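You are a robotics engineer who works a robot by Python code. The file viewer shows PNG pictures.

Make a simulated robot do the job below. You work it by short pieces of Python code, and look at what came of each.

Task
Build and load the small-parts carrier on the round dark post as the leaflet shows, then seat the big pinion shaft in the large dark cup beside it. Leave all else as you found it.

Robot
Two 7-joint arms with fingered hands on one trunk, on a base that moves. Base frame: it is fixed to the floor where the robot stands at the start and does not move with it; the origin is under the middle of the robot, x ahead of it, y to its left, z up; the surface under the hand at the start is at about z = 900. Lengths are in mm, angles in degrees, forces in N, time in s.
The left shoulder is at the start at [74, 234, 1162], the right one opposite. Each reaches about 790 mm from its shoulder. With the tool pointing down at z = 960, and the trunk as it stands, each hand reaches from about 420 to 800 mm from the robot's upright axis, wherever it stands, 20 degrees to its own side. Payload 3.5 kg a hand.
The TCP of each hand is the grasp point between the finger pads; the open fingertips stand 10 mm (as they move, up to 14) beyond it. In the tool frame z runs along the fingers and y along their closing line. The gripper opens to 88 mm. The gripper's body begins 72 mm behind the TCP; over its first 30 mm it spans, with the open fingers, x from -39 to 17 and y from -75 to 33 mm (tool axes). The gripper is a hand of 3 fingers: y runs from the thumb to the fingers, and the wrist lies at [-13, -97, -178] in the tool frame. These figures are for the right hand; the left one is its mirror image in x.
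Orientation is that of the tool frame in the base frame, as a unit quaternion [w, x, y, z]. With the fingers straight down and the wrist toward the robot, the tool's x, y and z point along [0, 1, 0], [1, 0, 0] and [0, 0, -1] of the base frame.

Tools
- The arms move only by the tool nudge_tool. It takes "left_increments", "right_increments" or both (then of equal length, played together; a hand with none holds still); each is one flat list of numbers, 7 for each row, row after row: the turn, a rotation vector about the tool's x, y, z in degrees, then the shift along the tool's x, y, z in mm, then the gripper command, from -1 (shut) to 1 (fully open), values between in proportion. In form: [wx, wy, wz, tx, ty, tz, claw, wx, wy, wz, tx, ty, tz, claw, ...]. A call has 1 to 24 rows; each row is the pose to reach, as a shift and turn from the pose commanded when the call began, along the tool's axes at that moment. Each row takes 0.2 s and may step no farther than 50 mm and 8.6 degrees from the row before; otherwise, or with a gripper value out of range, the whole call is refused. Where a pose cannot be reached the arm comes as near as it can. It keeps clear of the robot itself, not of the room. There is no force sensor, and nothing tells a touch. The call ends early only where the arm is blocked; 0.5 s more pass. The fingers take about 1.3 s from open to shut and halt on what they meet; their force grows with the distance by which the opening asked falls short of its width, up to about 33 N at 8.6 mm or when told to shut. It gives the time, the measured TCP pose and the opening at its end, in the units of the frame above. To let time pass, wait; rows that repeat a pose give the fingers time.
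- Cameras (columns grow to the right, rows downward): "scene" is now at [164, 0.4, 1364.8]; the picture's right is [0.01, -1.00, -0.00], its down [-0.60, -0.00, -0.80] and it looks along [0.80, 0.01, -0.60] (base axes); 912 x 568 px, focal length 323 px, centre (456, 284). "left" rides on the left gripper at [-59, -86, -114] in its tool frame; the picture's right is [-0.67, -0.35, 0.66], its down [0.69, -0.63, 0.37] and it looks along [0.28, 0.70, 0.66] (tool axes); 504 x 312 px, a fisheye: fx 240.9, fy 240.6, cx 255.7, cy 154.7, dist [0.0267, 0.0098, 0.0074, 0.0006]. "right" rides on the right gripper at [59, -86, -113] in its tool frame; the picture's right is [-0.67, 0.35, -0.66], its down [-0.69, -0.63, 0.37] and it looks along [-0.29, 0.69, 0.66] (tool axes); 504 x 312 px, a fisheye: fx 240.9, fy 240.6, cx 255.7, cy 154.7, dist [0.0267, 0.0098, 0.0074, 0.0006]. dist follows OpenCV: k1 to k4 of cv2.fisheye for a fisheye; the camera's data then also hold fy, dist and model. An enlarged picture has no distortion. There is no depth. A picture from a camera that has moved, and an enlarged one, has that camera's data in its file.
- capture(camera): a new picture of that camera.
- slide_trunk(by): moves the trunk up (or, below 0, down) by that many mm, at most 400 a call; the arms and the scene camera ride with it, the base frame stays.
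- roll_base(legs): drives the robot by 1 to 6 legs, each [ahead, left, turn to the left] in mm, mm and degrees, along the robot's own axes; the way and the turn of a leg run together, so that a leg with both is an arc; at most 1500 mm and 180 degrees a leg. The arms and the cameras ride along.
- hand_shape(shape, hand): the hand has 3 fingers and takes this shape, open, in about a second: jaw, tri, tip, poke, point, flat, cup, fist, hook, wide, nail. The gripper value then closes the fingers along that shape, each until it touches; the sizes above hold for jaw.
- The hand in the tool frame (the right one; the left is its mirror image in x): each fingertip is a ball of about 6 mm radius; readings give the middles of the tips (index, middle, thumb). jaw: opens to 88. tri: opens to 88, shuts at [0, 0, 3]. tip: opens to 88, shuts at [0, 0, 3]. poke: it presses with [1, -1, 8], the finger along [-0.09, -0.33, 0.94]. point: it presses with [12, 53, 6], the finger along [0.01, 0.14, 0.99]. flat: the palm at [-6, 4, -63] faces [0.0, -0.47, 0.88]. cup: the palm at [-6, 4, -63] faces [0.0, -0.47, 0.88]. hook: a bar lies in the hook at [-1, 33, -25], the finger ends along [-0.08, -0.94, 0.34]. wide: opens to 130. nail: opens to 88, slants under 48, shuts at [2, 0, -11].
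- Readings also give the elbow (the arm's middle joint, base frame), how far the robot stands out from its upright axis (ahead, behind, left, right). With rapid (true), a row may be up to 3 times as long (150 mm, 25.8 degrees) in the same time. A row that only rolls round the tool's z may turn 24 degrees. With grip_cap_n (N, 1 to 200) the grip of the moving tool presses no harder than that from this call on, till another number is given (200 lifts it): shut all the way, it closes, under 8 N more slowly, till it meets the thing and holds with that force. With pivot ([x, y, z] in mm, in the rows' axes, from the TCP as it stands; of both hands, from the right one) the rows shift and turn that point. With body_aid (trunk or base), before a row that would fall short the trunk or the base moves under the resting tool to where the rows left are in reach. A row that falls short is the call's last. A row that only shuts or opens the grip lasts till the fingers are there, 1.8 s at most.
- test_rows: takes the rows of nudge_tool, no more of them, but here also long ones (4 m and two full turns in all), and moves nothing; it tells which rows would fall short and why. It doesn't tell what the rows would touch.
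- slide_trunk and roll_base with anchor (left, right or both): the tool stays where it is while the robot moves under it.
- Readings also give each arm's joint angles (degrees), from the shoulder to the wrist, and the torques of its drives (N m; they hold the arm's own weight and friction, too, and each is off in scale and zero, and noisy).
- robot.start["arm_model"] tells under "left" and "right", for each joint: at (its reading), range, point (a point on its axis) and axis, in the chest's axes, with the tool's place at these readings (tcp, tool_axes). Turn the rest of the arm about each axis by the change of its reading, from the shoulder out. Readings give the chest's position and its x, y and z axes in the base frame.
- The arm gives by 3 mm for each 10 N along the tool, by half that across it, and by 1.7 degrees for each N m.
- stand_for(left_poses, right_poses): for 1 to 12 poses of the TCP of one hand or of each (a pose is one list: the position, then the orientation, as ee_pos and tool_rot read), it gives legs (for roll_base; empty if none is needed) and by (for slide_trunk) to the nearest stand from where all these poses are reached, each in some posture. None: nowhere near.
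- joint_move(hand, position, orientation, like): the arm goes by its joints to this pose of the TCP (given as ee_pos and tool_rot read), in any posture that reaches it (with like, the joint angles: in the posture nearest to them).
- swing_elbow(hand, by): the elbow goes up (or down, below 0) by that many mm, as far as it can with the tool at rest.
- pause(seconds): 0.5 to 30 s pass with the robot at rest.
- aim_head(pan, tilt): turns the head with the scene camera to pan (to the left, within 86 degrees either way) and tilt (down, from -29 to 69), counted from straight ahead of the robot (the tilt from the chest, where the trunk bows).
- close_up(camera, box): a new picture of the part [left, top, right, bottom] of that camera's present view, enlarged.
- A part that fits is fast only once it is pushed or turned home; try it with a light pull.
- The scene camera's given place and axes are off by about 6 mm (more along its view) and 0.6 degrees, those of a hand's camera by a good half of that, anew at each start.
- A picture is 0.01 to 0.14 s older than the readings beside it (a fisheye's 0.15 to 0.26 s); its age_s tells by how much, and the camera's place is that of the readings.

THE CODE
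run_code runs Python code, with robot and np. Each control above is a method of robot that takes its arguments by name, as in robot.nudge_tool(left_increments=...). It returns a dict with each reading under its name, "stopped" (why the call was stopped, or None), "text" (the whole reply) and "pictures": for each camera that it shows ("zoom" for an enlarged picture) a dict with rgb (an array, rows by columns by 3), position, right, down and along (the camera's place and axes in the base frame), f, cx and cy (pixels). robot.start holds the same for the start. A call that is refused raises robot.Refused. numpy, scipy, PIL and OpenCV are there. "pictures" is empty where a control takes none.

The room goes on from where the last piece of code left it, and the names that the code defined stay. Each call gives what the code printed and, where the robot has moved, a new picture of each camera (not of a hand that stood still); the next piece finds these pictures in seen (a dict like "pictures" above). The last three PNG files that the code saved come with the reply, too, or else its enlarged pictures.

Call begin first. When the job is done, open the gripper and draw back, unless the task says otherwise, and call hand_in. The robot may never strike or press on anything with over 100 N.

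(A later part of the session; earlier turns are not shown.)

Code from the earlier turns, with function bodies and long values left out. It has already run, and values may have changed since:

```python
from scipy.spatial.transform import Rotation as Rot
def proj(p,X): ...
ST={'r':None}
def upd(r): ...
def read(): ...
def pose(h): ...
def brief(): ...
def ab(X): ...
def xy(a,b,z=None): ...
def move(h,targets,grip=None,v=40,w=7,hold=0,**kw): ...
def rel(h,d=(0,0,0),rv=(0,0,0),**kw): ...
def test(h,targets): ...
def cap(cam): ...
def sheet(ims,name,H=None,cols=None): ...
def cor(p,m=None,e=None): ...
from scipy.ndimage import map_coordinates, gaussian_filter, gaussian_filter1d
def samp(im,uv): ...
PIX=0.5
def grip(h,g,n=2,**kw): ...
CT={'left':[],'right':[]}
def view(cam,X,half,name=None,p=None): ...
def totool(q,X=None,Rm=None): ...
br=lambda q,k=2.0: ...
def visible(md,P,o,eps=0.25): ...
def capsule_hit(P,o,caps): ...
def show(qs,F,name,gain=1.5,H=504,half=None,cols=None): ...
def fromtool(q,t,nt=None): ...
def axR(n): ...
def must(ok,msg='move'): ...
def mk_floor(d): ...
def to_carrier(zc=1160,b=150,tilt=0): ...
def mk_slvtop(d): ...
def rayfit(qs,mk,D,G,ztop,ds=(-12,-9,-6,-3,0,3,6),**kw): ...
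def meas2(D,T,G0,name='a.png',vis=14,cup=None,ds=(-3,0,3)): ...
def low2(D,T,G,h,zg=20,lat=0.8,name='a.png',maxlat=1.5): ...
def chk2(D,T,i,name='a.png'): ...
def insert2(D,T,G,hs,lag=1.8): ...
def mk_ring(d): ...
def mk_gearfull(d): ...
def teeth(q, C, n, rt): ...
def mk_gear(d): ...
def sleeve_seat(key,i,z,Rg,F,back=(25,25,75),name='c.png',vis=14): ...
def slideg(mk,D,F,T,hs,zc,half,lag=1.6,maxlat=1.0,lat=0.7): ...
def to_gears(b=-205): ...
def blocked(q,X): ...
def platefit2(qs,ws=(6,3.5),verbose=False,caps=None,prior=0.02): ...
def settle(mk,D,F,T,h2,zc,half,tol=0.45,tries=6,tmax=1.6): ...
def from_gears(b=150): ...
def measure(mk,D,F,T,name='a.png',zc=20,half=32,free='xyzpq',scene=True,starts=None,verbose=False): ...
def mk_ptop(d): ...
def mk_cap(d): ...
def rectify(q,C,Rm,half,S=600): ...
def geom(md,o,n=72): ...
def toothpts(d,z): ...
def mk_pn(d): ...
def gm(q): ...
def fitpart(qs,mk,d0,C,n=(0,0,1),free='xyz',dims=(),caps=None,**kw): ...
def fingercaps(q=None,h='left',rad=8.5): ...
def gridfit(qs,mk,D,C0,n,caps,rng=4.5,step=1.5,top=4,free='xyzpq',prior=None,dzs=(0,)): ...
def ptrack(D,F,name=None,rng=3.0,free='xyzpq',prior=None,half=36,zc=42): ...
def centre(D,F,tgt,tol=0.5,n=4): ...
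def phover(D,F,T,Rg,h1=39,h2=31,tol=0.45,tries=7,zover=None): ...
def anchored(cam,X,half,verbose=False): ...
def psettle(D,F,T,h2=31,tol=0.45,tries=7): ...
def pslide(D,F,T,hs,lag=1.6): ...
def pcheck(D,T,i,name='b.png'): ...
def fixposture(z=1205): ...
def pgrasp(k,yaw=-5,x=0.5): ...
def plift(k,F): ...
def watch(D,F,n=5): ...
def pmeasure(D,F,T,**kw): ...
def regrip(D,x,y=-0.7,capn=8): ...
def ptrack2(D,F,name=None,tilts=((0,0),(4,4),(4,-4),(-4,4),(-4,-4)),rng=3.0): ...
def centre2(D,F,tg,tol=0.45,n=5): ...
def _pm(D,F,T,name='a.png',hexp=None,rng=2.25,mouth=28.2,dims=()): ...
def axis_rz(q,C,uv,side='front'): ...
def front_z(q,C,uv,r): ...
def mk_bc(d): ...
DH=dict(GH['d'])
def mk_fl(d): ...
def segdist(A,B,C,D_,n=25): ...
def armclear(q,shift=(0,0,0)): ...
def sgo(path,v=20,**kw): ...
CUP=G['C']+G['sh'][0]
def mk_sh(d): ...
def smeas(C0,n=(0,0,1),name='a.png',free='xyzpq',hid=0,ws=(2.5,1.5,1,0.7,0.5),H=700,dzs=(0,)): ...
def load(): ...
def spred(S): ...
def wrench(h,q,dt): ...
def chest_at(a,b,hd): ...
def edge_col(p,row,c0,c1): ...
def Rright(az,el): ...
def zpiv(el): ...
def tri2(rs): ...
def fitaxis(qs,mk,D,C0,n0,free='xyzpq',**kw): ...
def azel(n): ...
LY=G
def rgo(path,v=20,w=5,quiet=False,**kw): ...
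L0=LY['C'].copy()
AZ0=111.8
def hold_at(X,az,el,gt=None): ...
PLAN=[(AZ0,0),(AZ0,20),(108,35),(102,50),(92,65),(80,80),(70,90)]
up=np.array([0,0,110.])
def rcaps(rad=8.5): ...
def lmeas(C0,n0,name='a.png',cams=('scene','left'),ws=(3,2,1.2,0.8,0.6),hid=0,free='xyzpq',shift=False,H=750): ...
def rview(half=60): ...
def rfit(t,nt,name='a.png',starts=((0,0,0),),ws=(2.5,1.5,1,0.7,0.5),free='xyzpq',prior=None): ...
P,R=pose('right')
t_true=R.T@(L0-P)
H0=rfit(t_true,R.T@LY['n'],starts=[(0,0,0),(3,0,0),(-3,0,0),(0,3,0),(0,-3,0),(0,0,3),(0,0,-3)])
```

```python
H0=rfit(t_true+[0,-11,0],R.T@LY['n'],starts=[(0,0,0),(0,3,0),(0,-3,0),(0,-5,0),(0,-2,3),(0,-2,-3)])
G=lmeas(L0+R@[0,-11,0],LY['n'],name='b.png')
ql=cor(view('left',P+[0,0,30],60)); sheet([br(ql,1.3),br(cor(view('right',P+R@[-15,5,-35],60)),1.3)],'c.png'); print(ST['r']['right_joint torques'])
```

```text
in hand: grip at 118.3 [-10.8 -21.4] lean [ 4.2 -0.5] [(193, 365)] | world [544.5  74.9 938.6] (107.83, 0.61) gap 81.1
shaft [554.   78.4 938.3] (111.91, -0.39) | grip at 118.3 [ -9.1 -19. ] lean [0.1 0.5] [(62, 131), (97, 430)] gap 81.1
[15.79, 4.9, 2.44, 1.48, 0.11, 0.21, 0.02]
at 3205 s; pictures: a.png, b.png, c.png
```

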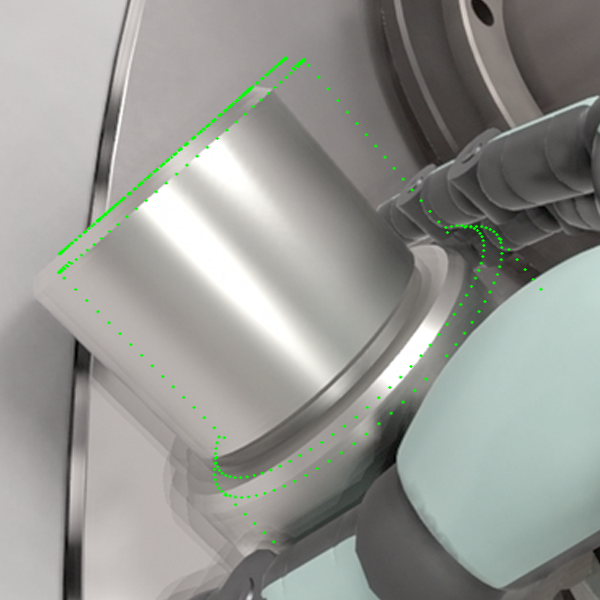

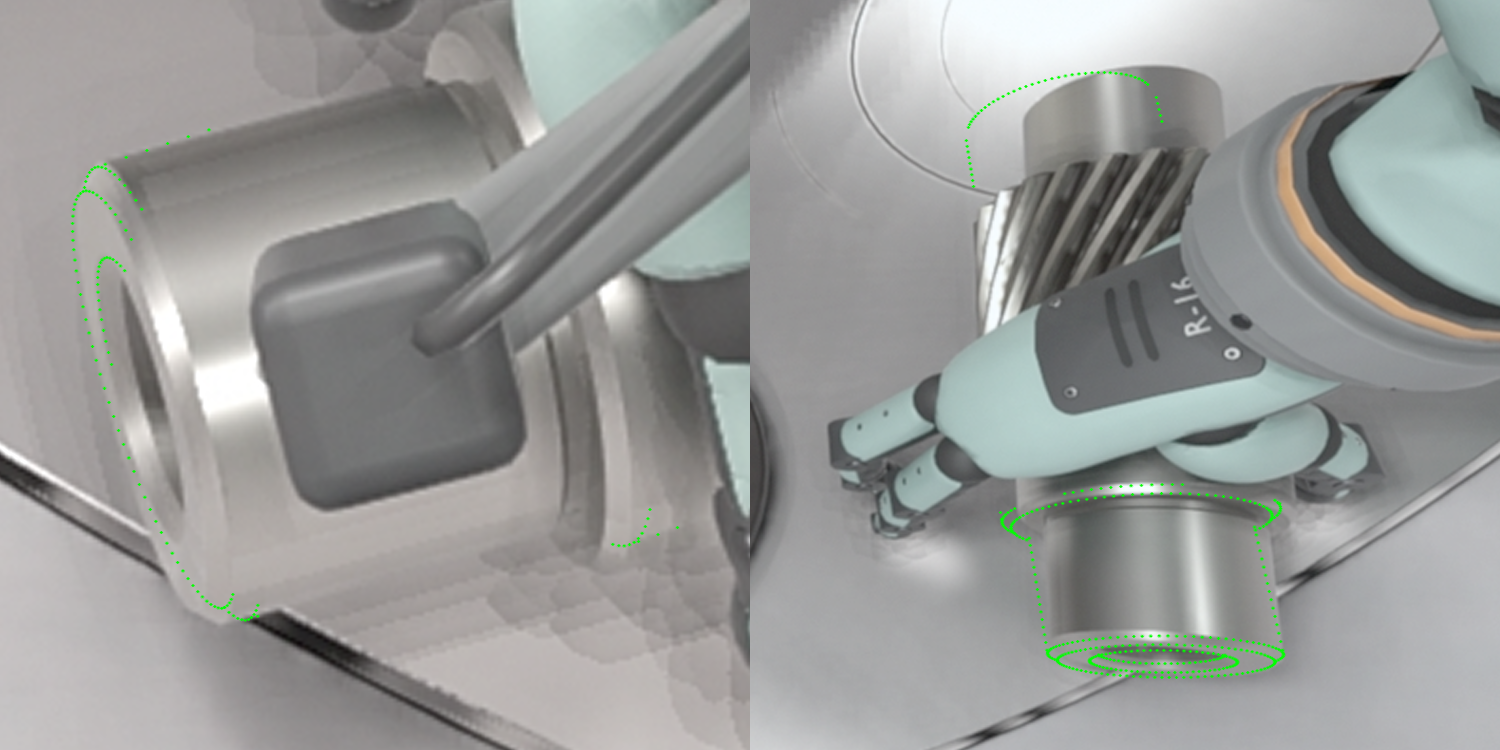

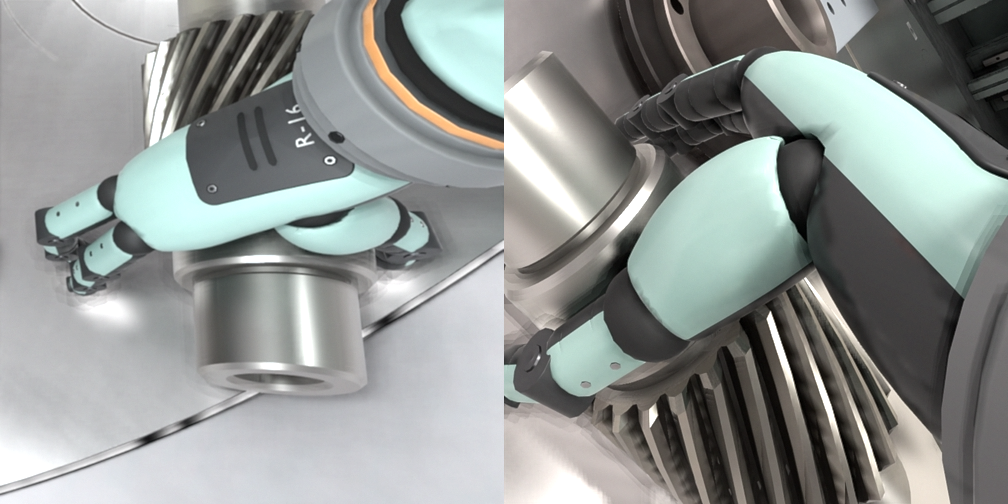

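```python
def score(qs,C,n,caps,hid=0):
    Rm=axR(n); md=mk_sh(dict(DH,hid=hid)); s=0
    for q in qs:
        gm(q); q.setdefault('_gs2',gaussian_filter(np.minimum(q['_gm'],0.05),2.0)); o=Rm.T@(q['position']-C)
        key='_pts'
        if key not in q:
            P_,T_,I=geom(md,o); v=visible(md,P_,o); v&=~capsule_hit(C+P_@Rm.T,q['position'],caps); q[key]=P_[v]
        s+=np.nansum(samp(q['_gs2'],proj(q,C+q[key]@Rm.T)-PIX))
    return s
def lsearch(C0,n0,e1,r=10,e2=None,r2=0,name='a.png',cams=('scene','left'),hid=0,step=1.5,H=750):
    """search offsets of both ends along e1 (and of the whole along e2), then fit"""
    qs=[cor(view(c,C0+n0*86,110)) for c in cams]; caps=rcaps(); best=[]
    score(qs,C0,n0,caps,hid)
    for u in np.arange(-r,r+.1,step):
      for v in np.arange(-r,r+.1,step):
        for w in (np.arange(-r2,r2+.1,step) if r2 else [0]):
            A_=C0+e1*u+(e2*w if r2 else 0); B_=C0+n0*173+e1*v+(e2*w if r2 else 0); n=(B_-A_)/np.linalg.norm(B_-A_); best.append((score(qs,A_,n,caps,hid),A_,n))
    s,A_,n=max(best,key=lambda x:x[0])
    G=fitaxis(qs,mk_sh,dict(DH,hid=hid),A_,n,shift=True,ws=(2,1.3,0.9,0.7),caps=caps); G['qs']=qs
    P,R=pose('right'); G['t']=R.T@(G['C']-P); G['nt']=R.T@G['n']; G['zs']=-G['t'][0]/G['nt'][0]; G['tg']=G['t']+G['nt']*G['zs']
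    print('shaft',ab(G['C']).round(1),azel(G['n']),'| grip at %.1f'%G['zs'],G['tg'][1:].round(1),'lean',np.degrees(G['nt'][1:]).round(1),G['inl'],G['sh'].round(1).tolist(),'gap',ST['r']['right_finger_gap'])
    if name: show(qs,G,name,H=H)
    return G
rel('right',(0,0,3),v=2,hold=1); read(); print(ST['r']['right_joint torques']); P,R=pose('right')
G=lsearch(L0+R@[0,-15,0],LY['n'],R[:,1],r=18)
G2=lsearch(G['C'],G['n'],R[:,1],r=6,name=None)
```

```text
[17.33, 5.11, 3.36, 0.72, -0.31, -0.05, 0.08]
shaft [540.1  72.6 939. ] (107.14, -0.15) | grip at 119.0 [-13.5 -15.8] lean [ 5.  -0.2] [(127, 173), (291, 437)] [[0.0, 0.6, -0.4], [-0.0, -0.6, 0.4]] gap 75.2
shaft [540.1  72.6 939.1] (107.14, -0.16) | grip at 119.0 [-13.5 -15.9] lean [ 5.  -0.2] [(131, 173), (286, 437)] [[-0.1, 0.6, -0.3], [0.1, -0.6, 0.3]] gap 75.2
at 3214 s; pictures: scene, right, a.png
```

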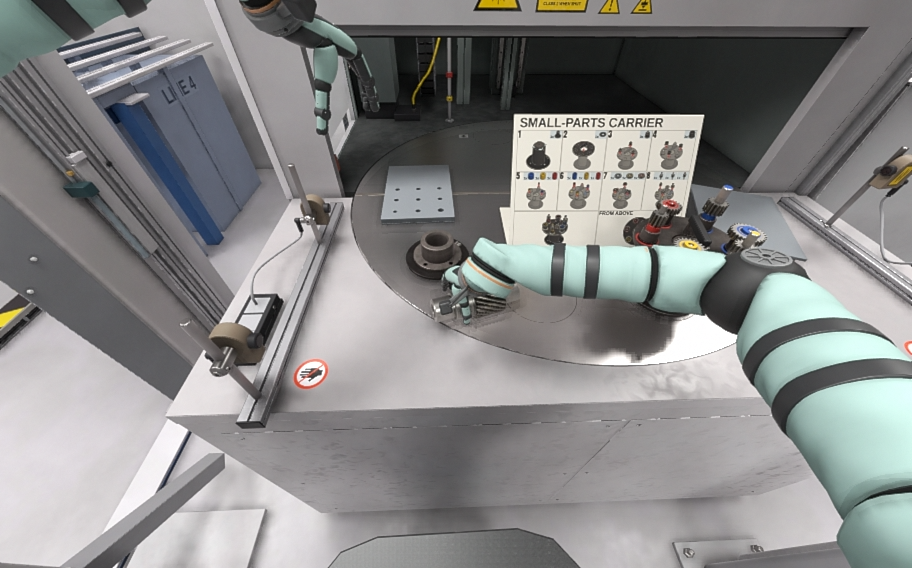

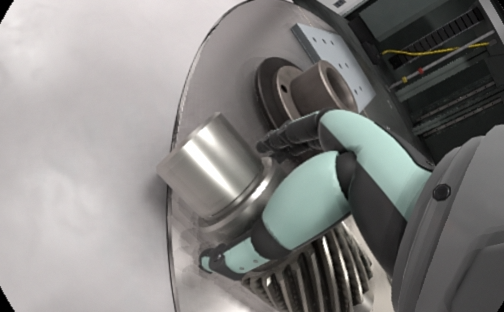

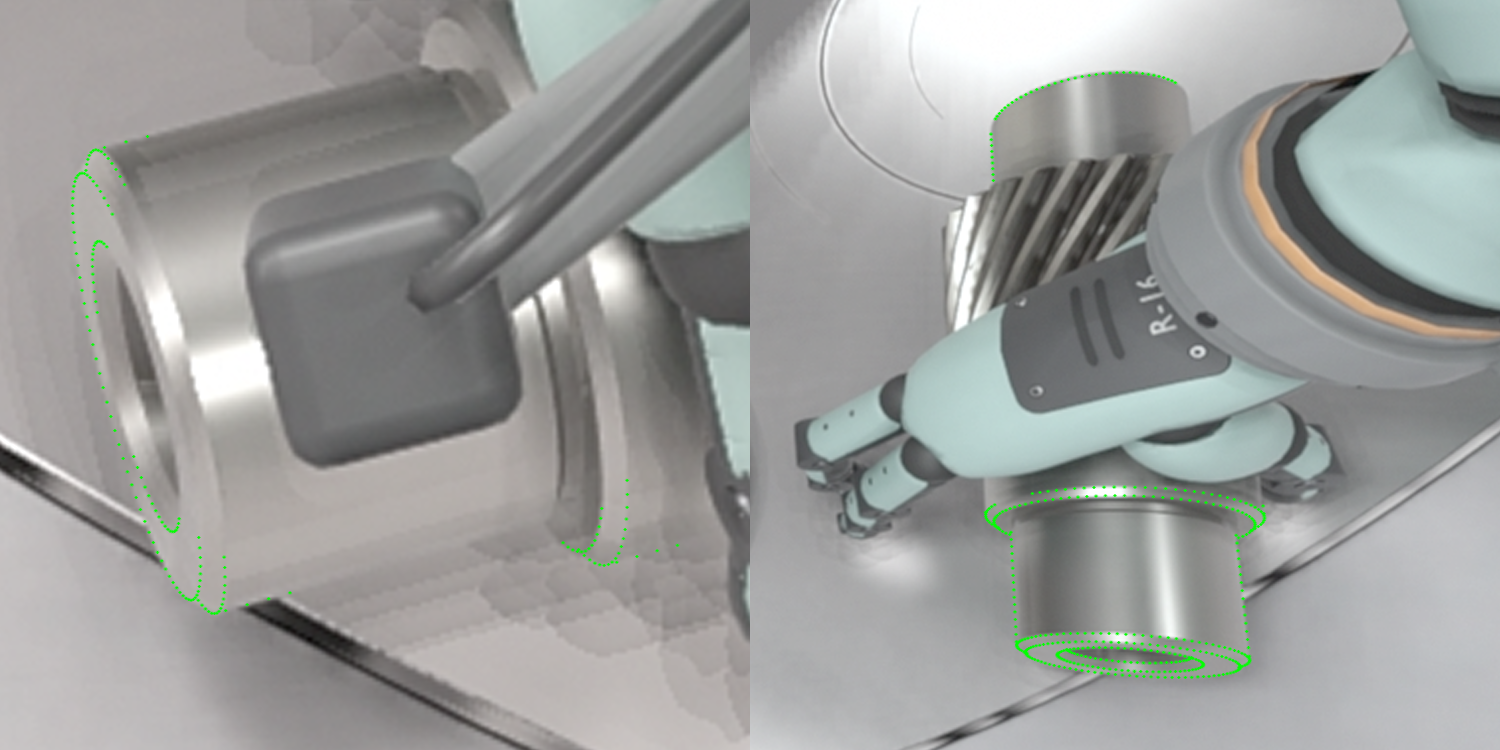

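```python
L0=G2['C'].copy(); N0=G2['n'].copy(); AZ0=azel(N0)[0]; GT=np.array([-120.5,1.0,-17.5])
rgo(hold_at(L0,AZ0,0),v=2,w=1,hold=1); read(); P,R=pose('right'); print(ST['r']['right_joint torques'],ST['r']['right_fingertips'])
G=lsearch(L0,N0,R[:,1],r=7.5,name=None)
H0=rfit(G['t'],G['nt'],name='b.png',starts=[(0,0,0),(0,3,0),(0,-3,0),(0,0,3),(0,0,-3)]); print('cam diff',H0['t']+H0['nt']*150-(G['t']+G['nt']*150))
TR0=np.array(ST['r']['right_joint torques'])
grip('right',-1,n=3,grip_cap_n=12); read(); print(ST['r']['right_fingertips'],np.array(ST['r']['right_joint torques'])-TR0)
G=lsearch(G['C'],G['n'],R[:,1],r=7.5)
```

```text
[504. 187. 920.] [76.1, 38.6, -80.4, 96.8, -157.1, 71.9, -129.4] elbow [ 309. -117. 1162.]
[16.49, 5.05, 3.19, 0.9, -0.31, 0.0, 0.08] [[4.8, 50.2, 1.6], [-10.4, 50.2, 2.3], [0.1, -50.4, 0.9]]
shaft [539.7  72.6 939.5] (107.16, -0.09) | grip at 119.4 [  0.7 -19.2] lean [-0.   0.5] [(72, 85), (279, 429)] [[-0.5, 0.7, -0.0], [0.5, -0.7, 0.0]] gap 79.6
in hand: grip at 119.4 [  0.4 -14.1] lean [1.1 2.1] [(246, 374)] | world [537.1  72.  937.9] (106.01, -1.74) gap 79.6
cam diff [0.06 0.29 5.97]
[[4.5, 28.6, 3.1], [-8.9, 28.6, 3.0], [0.9, -25.0, 1.7]] [ 2.13 -0.83  1.13  1.04  0.02 -0.15  0.02]
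shaft [541.7  73.3 938.3] (107.41, -0.26) | grip at 119.8 [  2.2 -16.2] lean [-0.3  0.6] [(61, 75), (276, 434)] [[-0.4, 0.1, 0.1], [0.4, -0.1, -0.1]] gap 42.9
at 3229 s; pictures: scene, right, b.png, a.png
```

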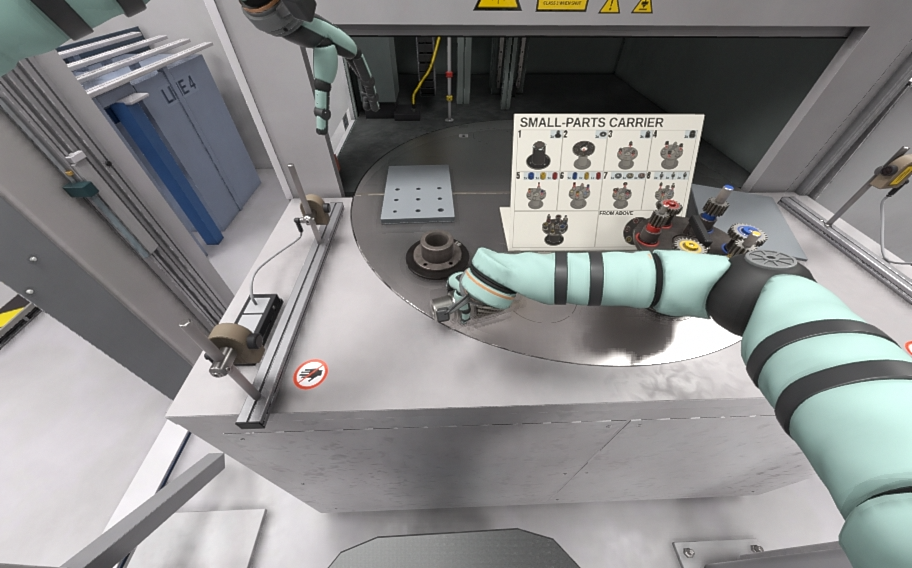

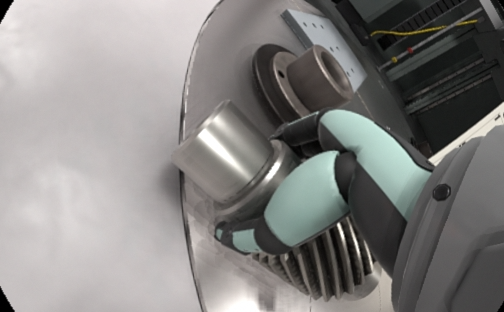

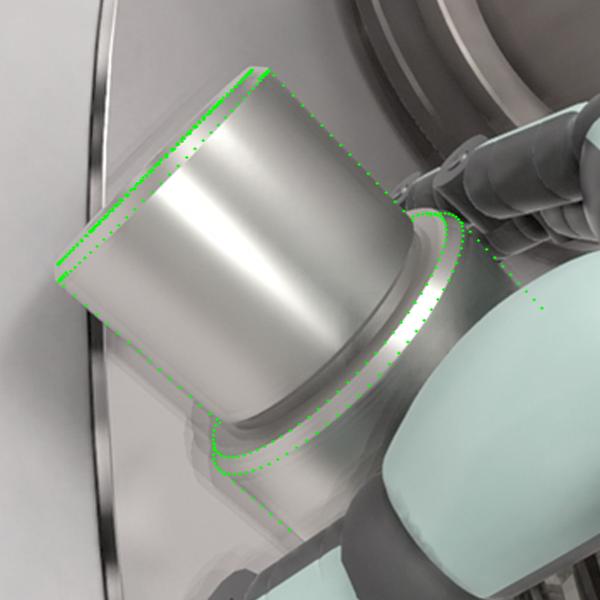

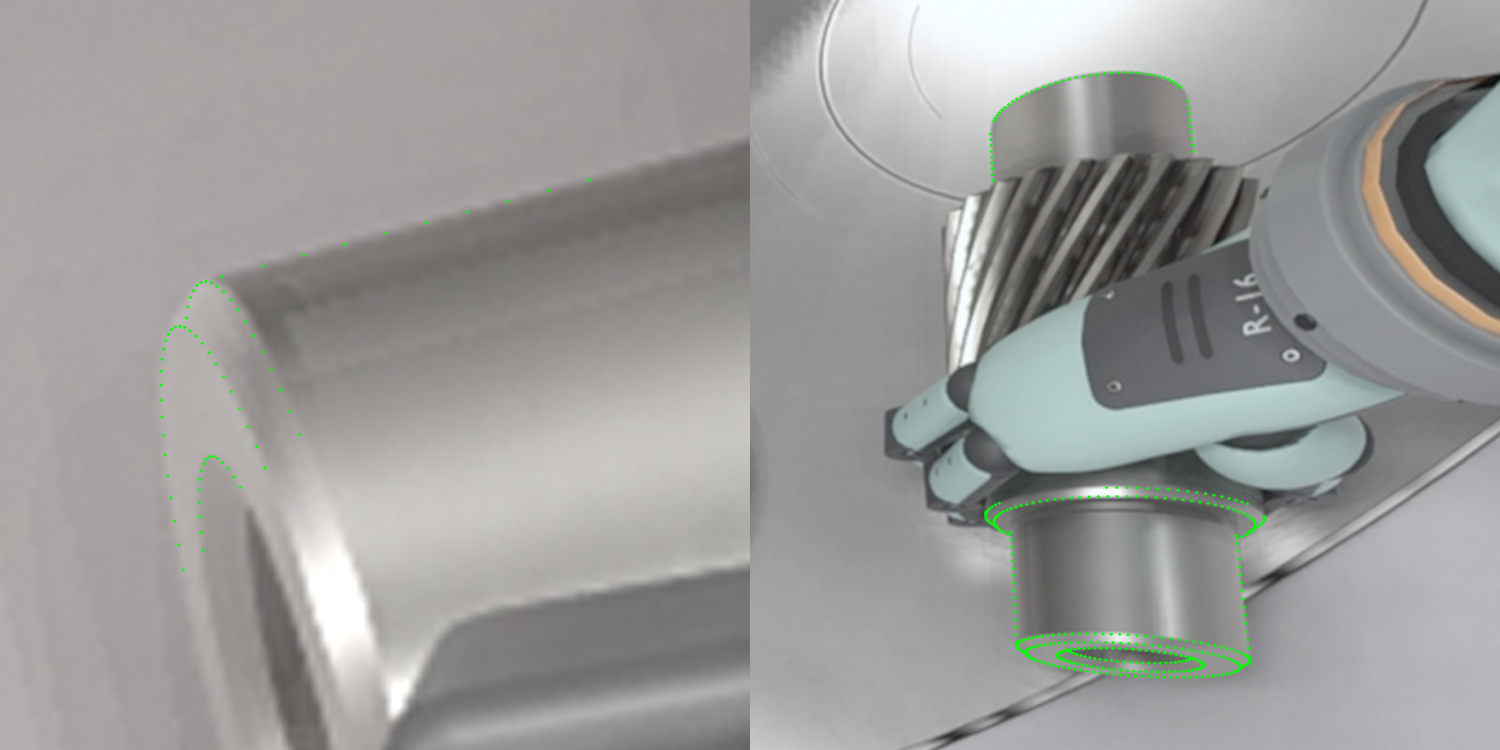

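```python
CMD=[P.copy(),R.copy()]
def rmove(Pt,Rt,v=3,w=2,hold=1):
    """closed on the measured pose; keeps book of the commanded pose to show the arm's give"""
    Pm,Rm=pose('right'); t=test('right',[(Pt,Rt)]).split('\n')[0]; must(t.startswith('every'),t)
    ok=move('right',[(Pt,Rt)],v=v,w=w,hold=hold); CMD[0]=CMD[0]+CMD[1]@(Rm.T@(Pt-Pm)); CMD[1]=CMD[1]@(Rm.T@Rt); must(ok,'move'); read()
    e=ab(ST['r']['right_elbow']); must(e[2]>985 or e[0]<235,'elbow low')
def give():
    Pm,Rm=pose('right'); return ab(CMD[0]-Pm).round(1),ab(np.degrees(Rot.from_matrix(CMD[1]@Rm.T).as_rotvec())).round(1)
def nvec(az,el): a,e=np.radians(az),np.radians(el); return xy(np.cos(a)*np.cos(e),np.sin(a)*np.cos(e),np.sin(e))
def mvec(az,el): return nvec(az,el+90)
grip('right',-1,n=3,grip_cap_n=200); read()
for i in range(3): upd(robot.pause(seconds=0.5)); print(ST['r']['right_fingertips'],ST['r']['right_finger_gap'],give())
G=lsearch(G['C'],G['n'],pose('right')[1][:,1],r=4.5,name=None)
H0=rfit(H0['t'],H0['nt'],name='b.png',starts=[(0,0,0),(0,2,0),(0,2,2),(0,0,3),(0,0,-3)])
```

```text
[[4.6, 27.9, 3.5], [-8.9, 26.4, 3.1], [-0.1, -24.0, 2.4]] 36.6 (array([ 0.2, -0.5,  1.7]), array([ 0.1,  0.1, -0.2]))
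[[4.6, 27.9, 3.5], [-8.9, 26.4, 3.1], [-0.1, -24.0, 2.4]] 36.6 (array([ 0.1, -0.5,  1.7]), array([ 0.1,  0.1, -0.2]))
[[4.6, 27.9, 3.5], [-8.9, 26.4, 3.1], [-0.1, -24.0, 2.4]] 36.6 (array([ 0.1, -0.5,  1.7]), array([ 0.1,  0.1, -0.2]))
shaft [541.1  73.4 938.3] (106.97, -0.09) | grip at 119.6 [  2.6 -19.7] lean [0.3 0.4] [(85, 100), (277, 415)] [[-0.7, 0.1, 0.0], [0.6, -0.1, -0.0]] gap 36.6
in hand: grip at 119.5 [  0.8 -15.8] lean [1.5 2. ] [(281, 367)] | world [536.9  72.4 937.7] (105.78, -1.65) gap 36.6
at 3232 s; pictures: scene, right, b.png
```

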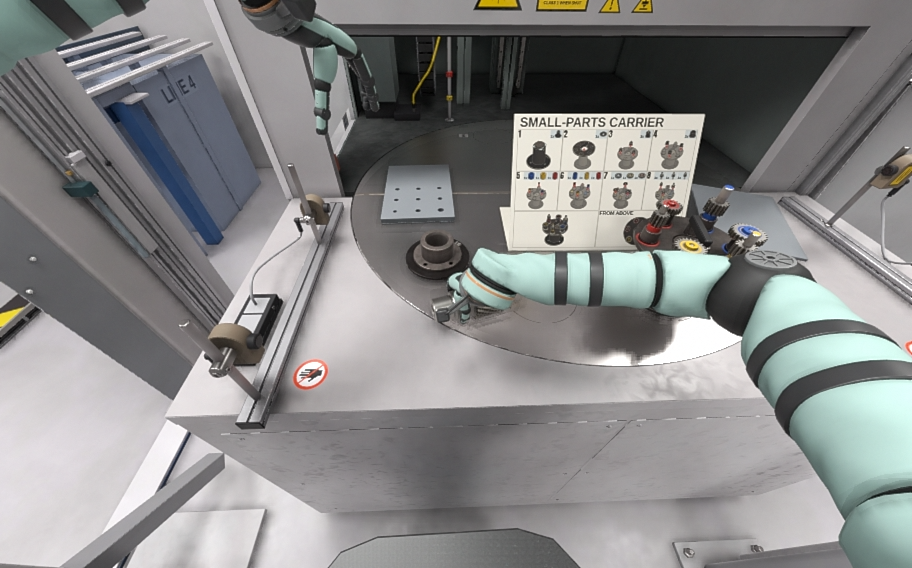

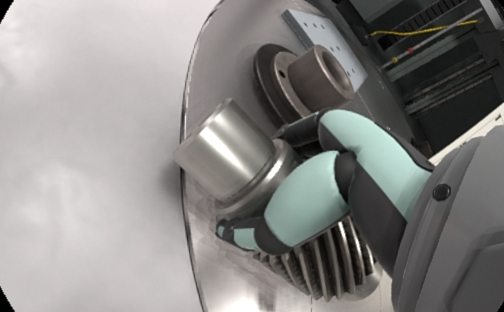

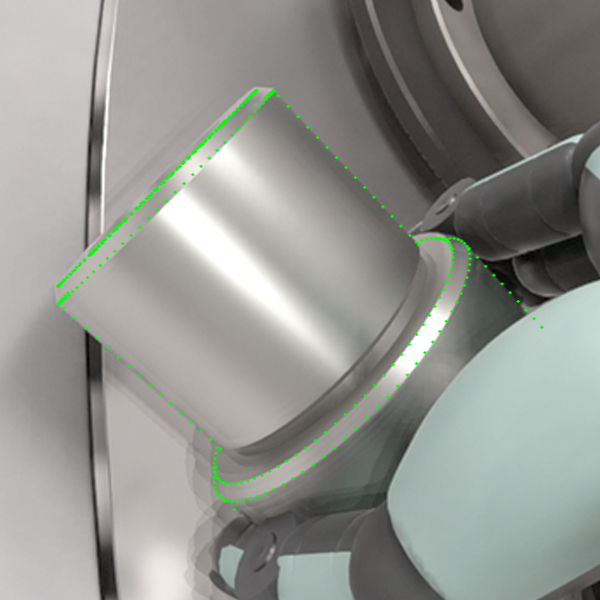

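```python
import inspect
brief(); print(CMD)
print(G['t'],G['nt'],G['tg'],G['zs'])
```

```text
left [ 629.5  178.5 1260.4] [-0.004, 0.921, 0.391, 0.003] gap 85.2 q [108.9, 54.0, -71.4, 75.7, 120.9, -85.6, 44.0] elb [416.2, 484.8, 1351.6]
right [534.9  50.4 918.4] [-0.002, 0.693, 0.721, 0.002] gap 36.6 q [76.0, 38.6, -80.5, 97.0, -157.5, 72.0, -129.1] elb [271.0, -191.9, 1166.2]
base [33.1, 215.6, -14.5] chest [31.3, 215.8, 1213.0] [0.9651, -0.2496, -0.0794] trunk [-289.0, 166.0] out [651.0, 253.0, 423.0, 398.0] t 3232.1
[array([534.9,  49.9, 920.1]), array([[-0.04,  1.  , -0.  ],
       [ 1.  ,  0.04,  0.01],
       [ 0.01, -0.  , -1.  ]])]
[-119.62    2.    -20.59] [1.   0.01 0.01] [  0.     2.62 -19.72] 119.62444754145707
at 3232 s; pictures: none, as the robot has not moved
```

```python
ps=[cap(c) for c in ('scene','left','right')]
sheet([ps[0]],'s.png',H=900); sheet(ps[1:],'h.png',H=560)
```

```text
at 3232 s; pictures: s.png, h.png
```

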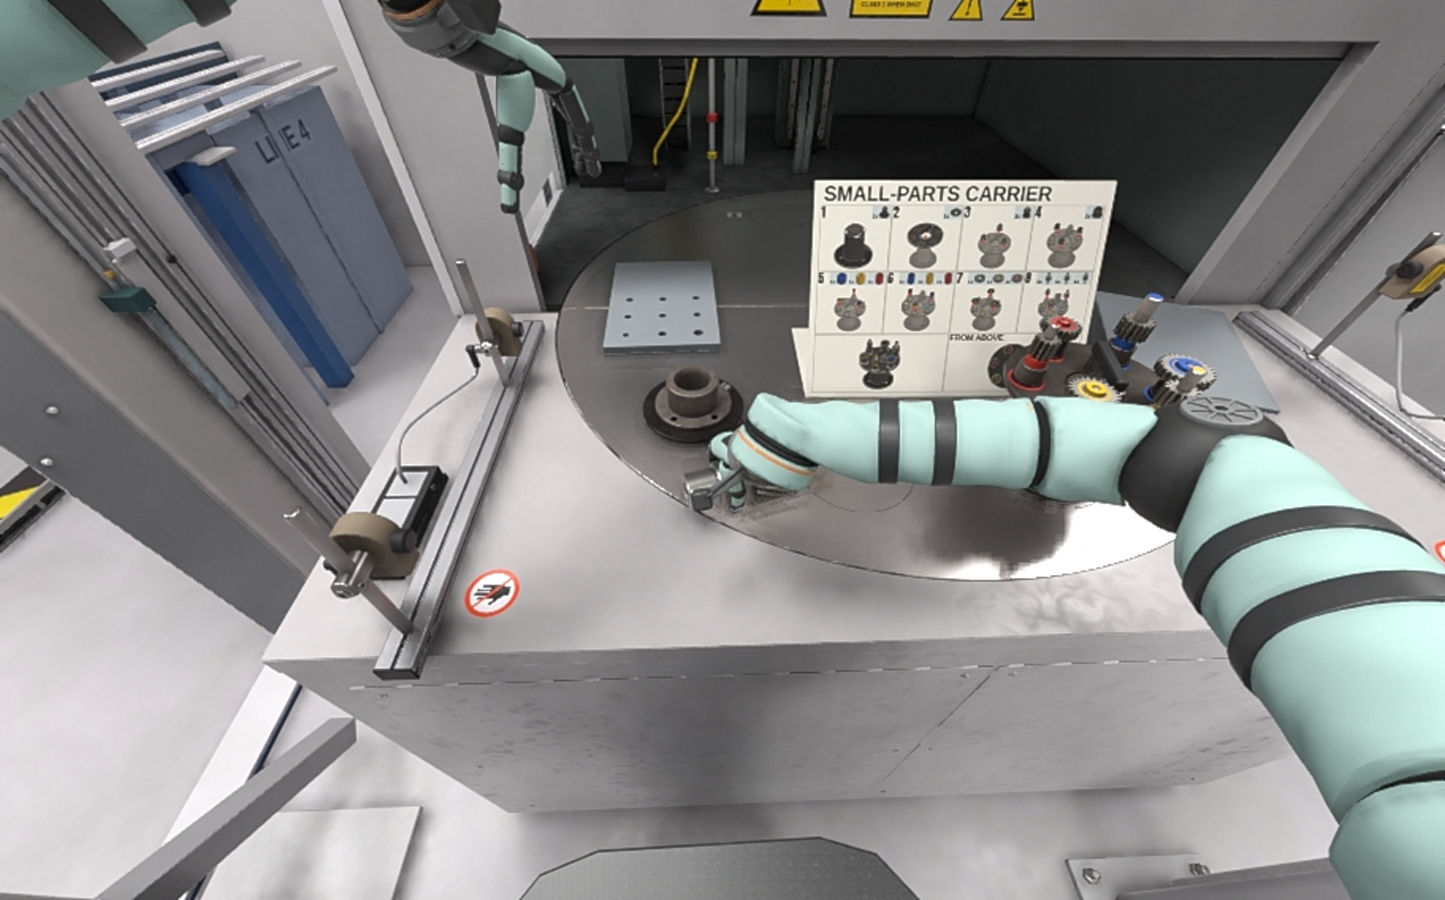

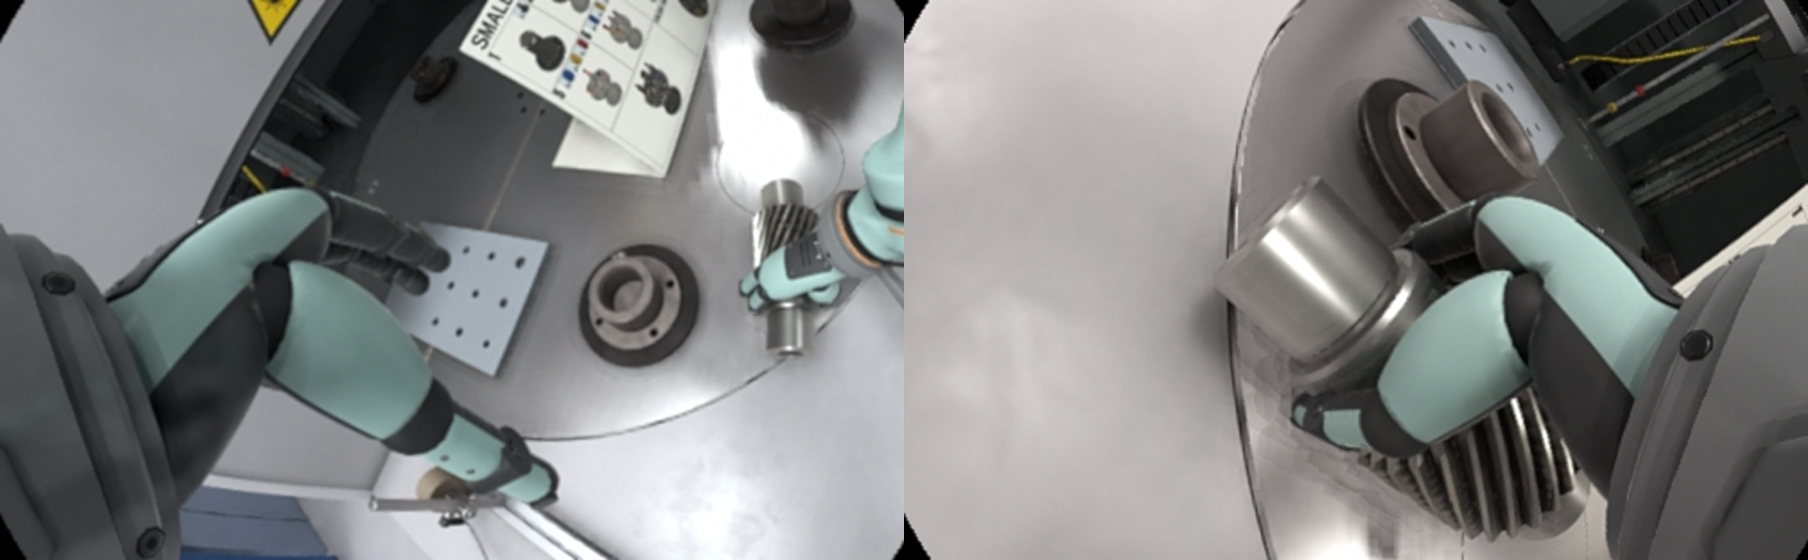

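```python
GT=np.array([-119.6,2.5,-19.3])
P,R=pose('right'); X0=P+R@GT; print(ab(X0),azel(R[:,0]))
Q0=X0+37.5*nvec(107,0)-36.3*mvec(107,0); print(ab(Q0))
def Xpiv(az,el):
    if el<=20: return Q0-37.5*nvec(az,el)+36.3*mvec(az,el)
    E=Xpiv(107,20)-22*mvec(107,20); return E+22*mvec(az,el)
def state():
    r=ST['r']; P,R=pose('right'); print('end(by hand)',ab(P+R@GT).round(1),azel(R[:,0]),'give',*give(),'gap',r['right_finger_gap'],r['right_fingertips'],'q',r['right_joint angles'])
print([k for k in ST['r'] if 'torq' in k])
TQ0=np.array(ST['r']['right_joint torques']) if 'right_joint torques' in ST['r'] else None
state()
rmove(*hold_at(Xpiv(107,6),107,6),v=2,w=1); state()
H=rfit(H0['t'],H0['nt'])
```

```text
[541.55  73.56 937.02] (107.27, 0.32)
[530.59 109.42 900.72]
['left_joint torques', 'right_joint torques']
end(by hand) [541.6  73.6 937. ] (107.27, 0.32) give [ 0.1 -0.5  1.7] [ 0.1  0.1 -0.2] gap 36.6 [[4.6, 27.9, 3.5], [-8.9, 26.4, 3.1], [-0.1, -24.0, 2.4]] q [76.0, 38.6, -80.5, 97.0, -157.5, 72.0, -129.1]
end(by hand) [542.2  71.  933.5] (106.62, 6.08) give [-0.2 -1.6  0.9] [-0.   0.1  0.2] gap 35.7 [[5.6, 27.8, 2.4], [-8.9, 26.4, 3.1], [-0.1, -24.0, 2.4]] q [73.6, 41.0, -76.9, 97.7, -153.6, 67.5, -128.7]
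in hand: grip at 119.1 [  1.1 -15.6] lean [1.1 2.1] [(276, 367)] | world [538.4  70.4 934.2] (105.48, 3.98) gap 35.7
at 3234 s; pictures: scene, right, a.png
```

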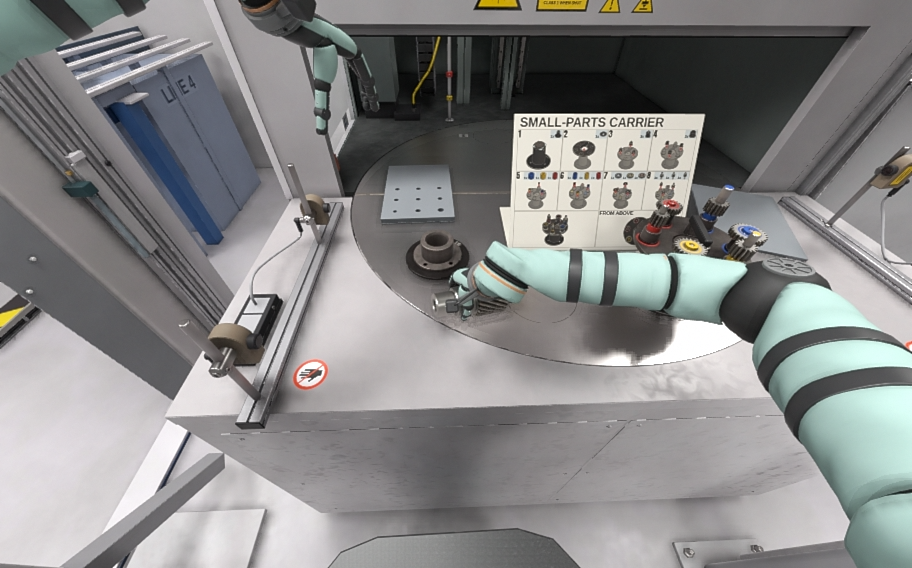

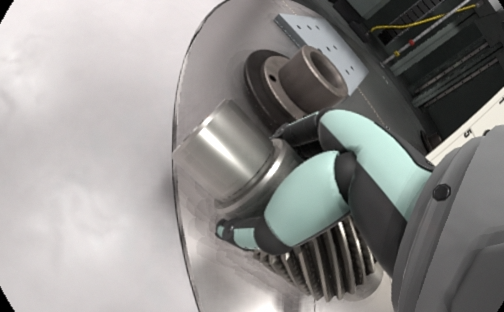

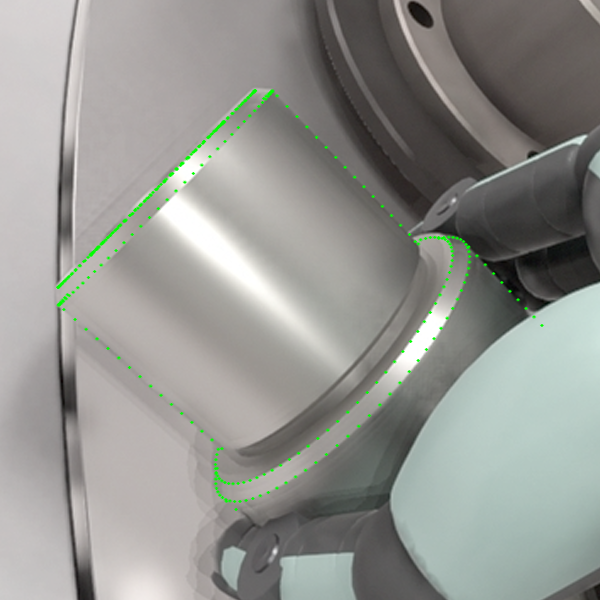

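```python
def chk(name='a.png',tol=3.0):
    global H
    Hn=rfit(H['t'],H['nt'],name=name)
    must(Hn['inl'][0][0]>0.5*Hn['inl'][0][1],'poor fit')
    d=np.r_[Hn['zs']-H['zs'],Hn['tg'][1:]-H['tg'][1:]]; H=Hn
    must(np.abs(d).max()<tol,'slipped '+str(d))
for el in (13,20):
    rmove(*hold_at(Xpiv(107,el),107,el),v=2,w=1); state(); chk()
```

```text
end(by hand) [544.6  67.7 926.9] (107.06, 13.07) give [-1.1 -2.6  1.6] [-0.1  0.2  0.2] gap 35.6 [[5.6, 27.8, 2.4], [-8.6, 26.9, 2.7], [-0.1, -24.0, 2.4]] q [69.5, 43.8, -71.5, 98.3, -148.1, 61.8, -130.6]
in hand: grip at 118.7 [  1.3 -15.4] lean [0.7 2.2] [(270, 369)] | world [542.   67.7 927.7] (106.38, 10.89) gap 35.6
end(by hand) [542.8  62.7 925.2] (106.85, 19.95) give [ 0.4 -1.5 -1.5] [-0.  -0.   0.3] gap 35.7 [[5.6, 27.8, 2.4], [-9.9, 26.8, 2.6], [-0.9, -23.3, 1.1]] q [66.7, 46.7, -67.5, 98.8, -140.6, 56.6, -132.1]
in hand: grip at 119.7 [  1.6 -15.5] lean [2.2 2.7] [(108, 252)] | world [537.7  60.6 927. ] (104.55, 17.23) gap 35.7
Traceback (most recent call last):
  File "code223", line 8, in <module>
    rmove(*hold_at(Xpiv(107,el),107,el),v=2,w=1); state(); chk()
                                                           ~~~^^
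  File "code223", line 4, in chk
    must(Hn['inl'][0][0]>0.5*Hn['inl'][0][1],'poor fit')
    ~~~~^^^^^^^^^^^^^^^^^^^^^^^^^^^^^^^^^^^^^^^^^^^^^^^^
  File "code72", line 7, in must
    if not ok: raise Halt(msg)
               ^^^^^^^^^^^^^^^
Halt: poor fit
at 3239 s; pictures: scene, right, a.png
```

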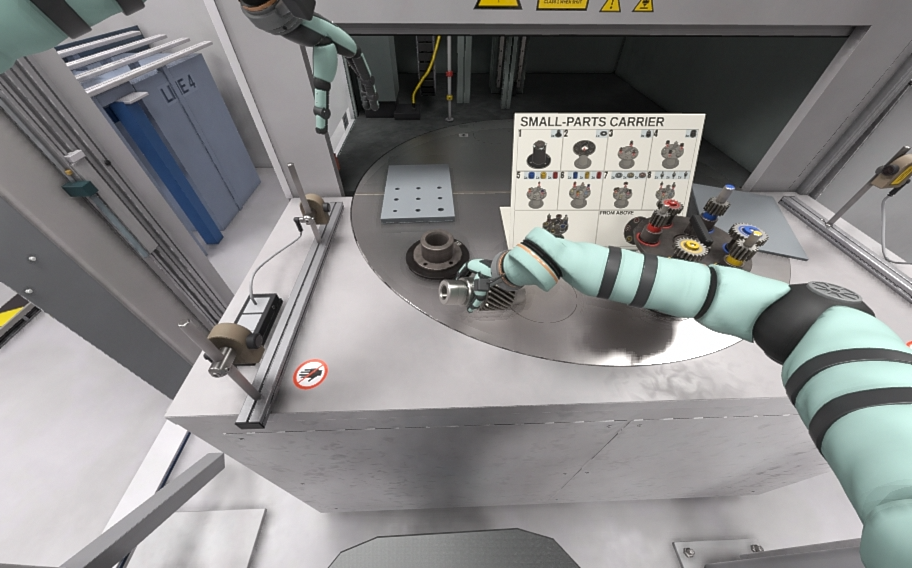

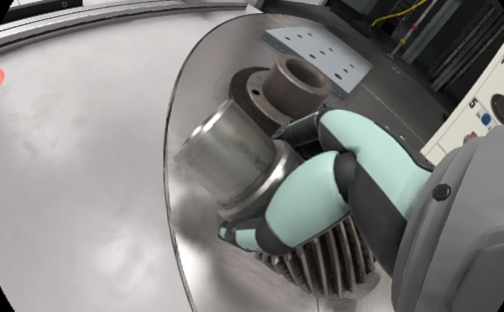

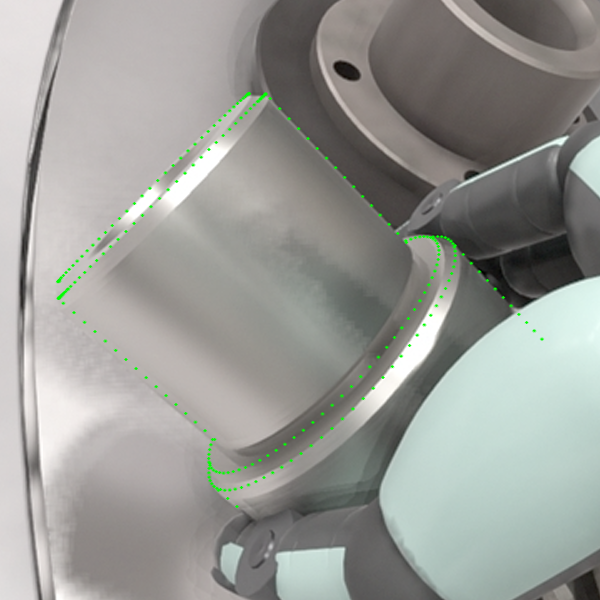

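```python
P,R=pose('right')
G=lsearch(P+R@GT,R[:,0],R[:,1],r=4.5,e2=R[:,2],r2=4.5)
print(ST['r']['right_joint torques'],TQ0)
```

```text
shaft [544.9  63.1 925. ] (107.84, 20.07) | grip at 119.9 [  2.7 -19.4] lean [-0.9 -0.1] [(326, 393), (339, 451)] [[-0.5, 0.2, 0.2], [0.5, -0.2, -0.2]] gap 35.7
[26.21, 8.9, 8.9, 1.96, -1.29, -1.1, 0.12] [24.61  6.43  7.2   1.27 -1.6  -0.52  0.15]
at 3239 s; pictures: a.png
```

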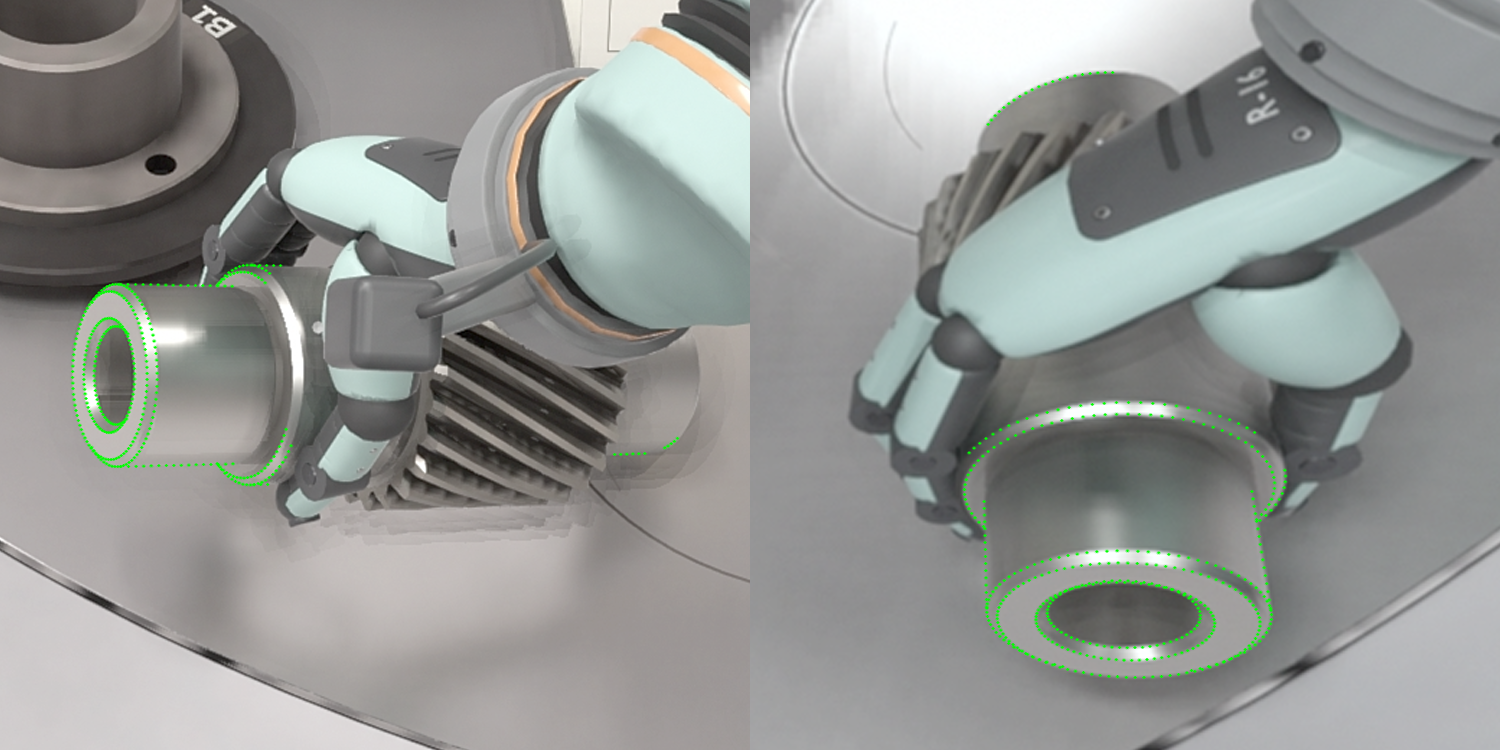

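```python
P,R=pose('right'); Xc=P+R@GT; E0=Xc-22*mvec(107,20); print(ab(E0)); 
def Xe(az,el): return E0+22*mvec(az,el)
def wchk(name='a.png',r=3,tol=3.5,hid=0,cams=('scene','left')):
    global G
    P,R=pose('right'); Gn=lsearch(P+R@G['t'],R@G['nt'],R[:,1],r=r,e2=R[:,2],r2=r,name=name,hid=hid,cams=cams)
    must(all(i[0]>0.55*i[1] for i in Gn['inl']),'poor fit')
    d=np.r_[Gn['zs']-G['zs'],Gn['tg'][1:]-G['tg'][1:]]; G=Gn
    must(np.abs(d).max()<tol,'slipped '+str(d))
for az,el in ((106,28),(105,36)):
    rmove(*hold_at(Xe(az,el),az,el),v=2,w=1); state(); wchk()
```

```text
[540.6   69.86 904.54]
end(by hand) [543.1  60.4 923.2] (106.22, 27.74) give [ 1.3 -1.9 -0.3] [ 0.3 -0.  -0. ] gap 35.7 [[5.6, 27.8, 2.4], [-9.9, 26.8, 2.6], [-0.9, -23.3, 1.1]] q [63.5, 49.2, -63.2, 98.6, -132.0, 50.7, -134.1]
shaft [545.5  60.1 923.6] (107.67, 27.41) | grip at 120.2 [  2.1 -19.4] lean [-1.3  0.3] [(358, 445), (336, 439)] [[-0.5, 0.3, 0.4], [0.5, -0.3, -0.4]] gap 35.7
end(by hand) [545.5  55.1 922.9] (105.41, 36.07) give [ 0.3  0.5 -1. ] [ 0.1  0.3 -0.1] gap 35.7 [[5.6, 27.8, 2.4], [-9.9, 26.8, 2.6], [-0.9, -23.3, 1.1]] q [59.9, 51.3, -58.7, 97.7, -121.9, 44.8, -137.4]
shaft [546.1  57.1 922.1] (106.35, 36.4) | grip at 118.7 [  2.  -18.3] lean [-0.8 -0.3] [(411, 497), (292, 462)] [[-0.8, 0.4, 0.2], [0.8, -0.4, -0.2]] gap 35.7
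at 3245 s; pictures: scene, right, a.png
```

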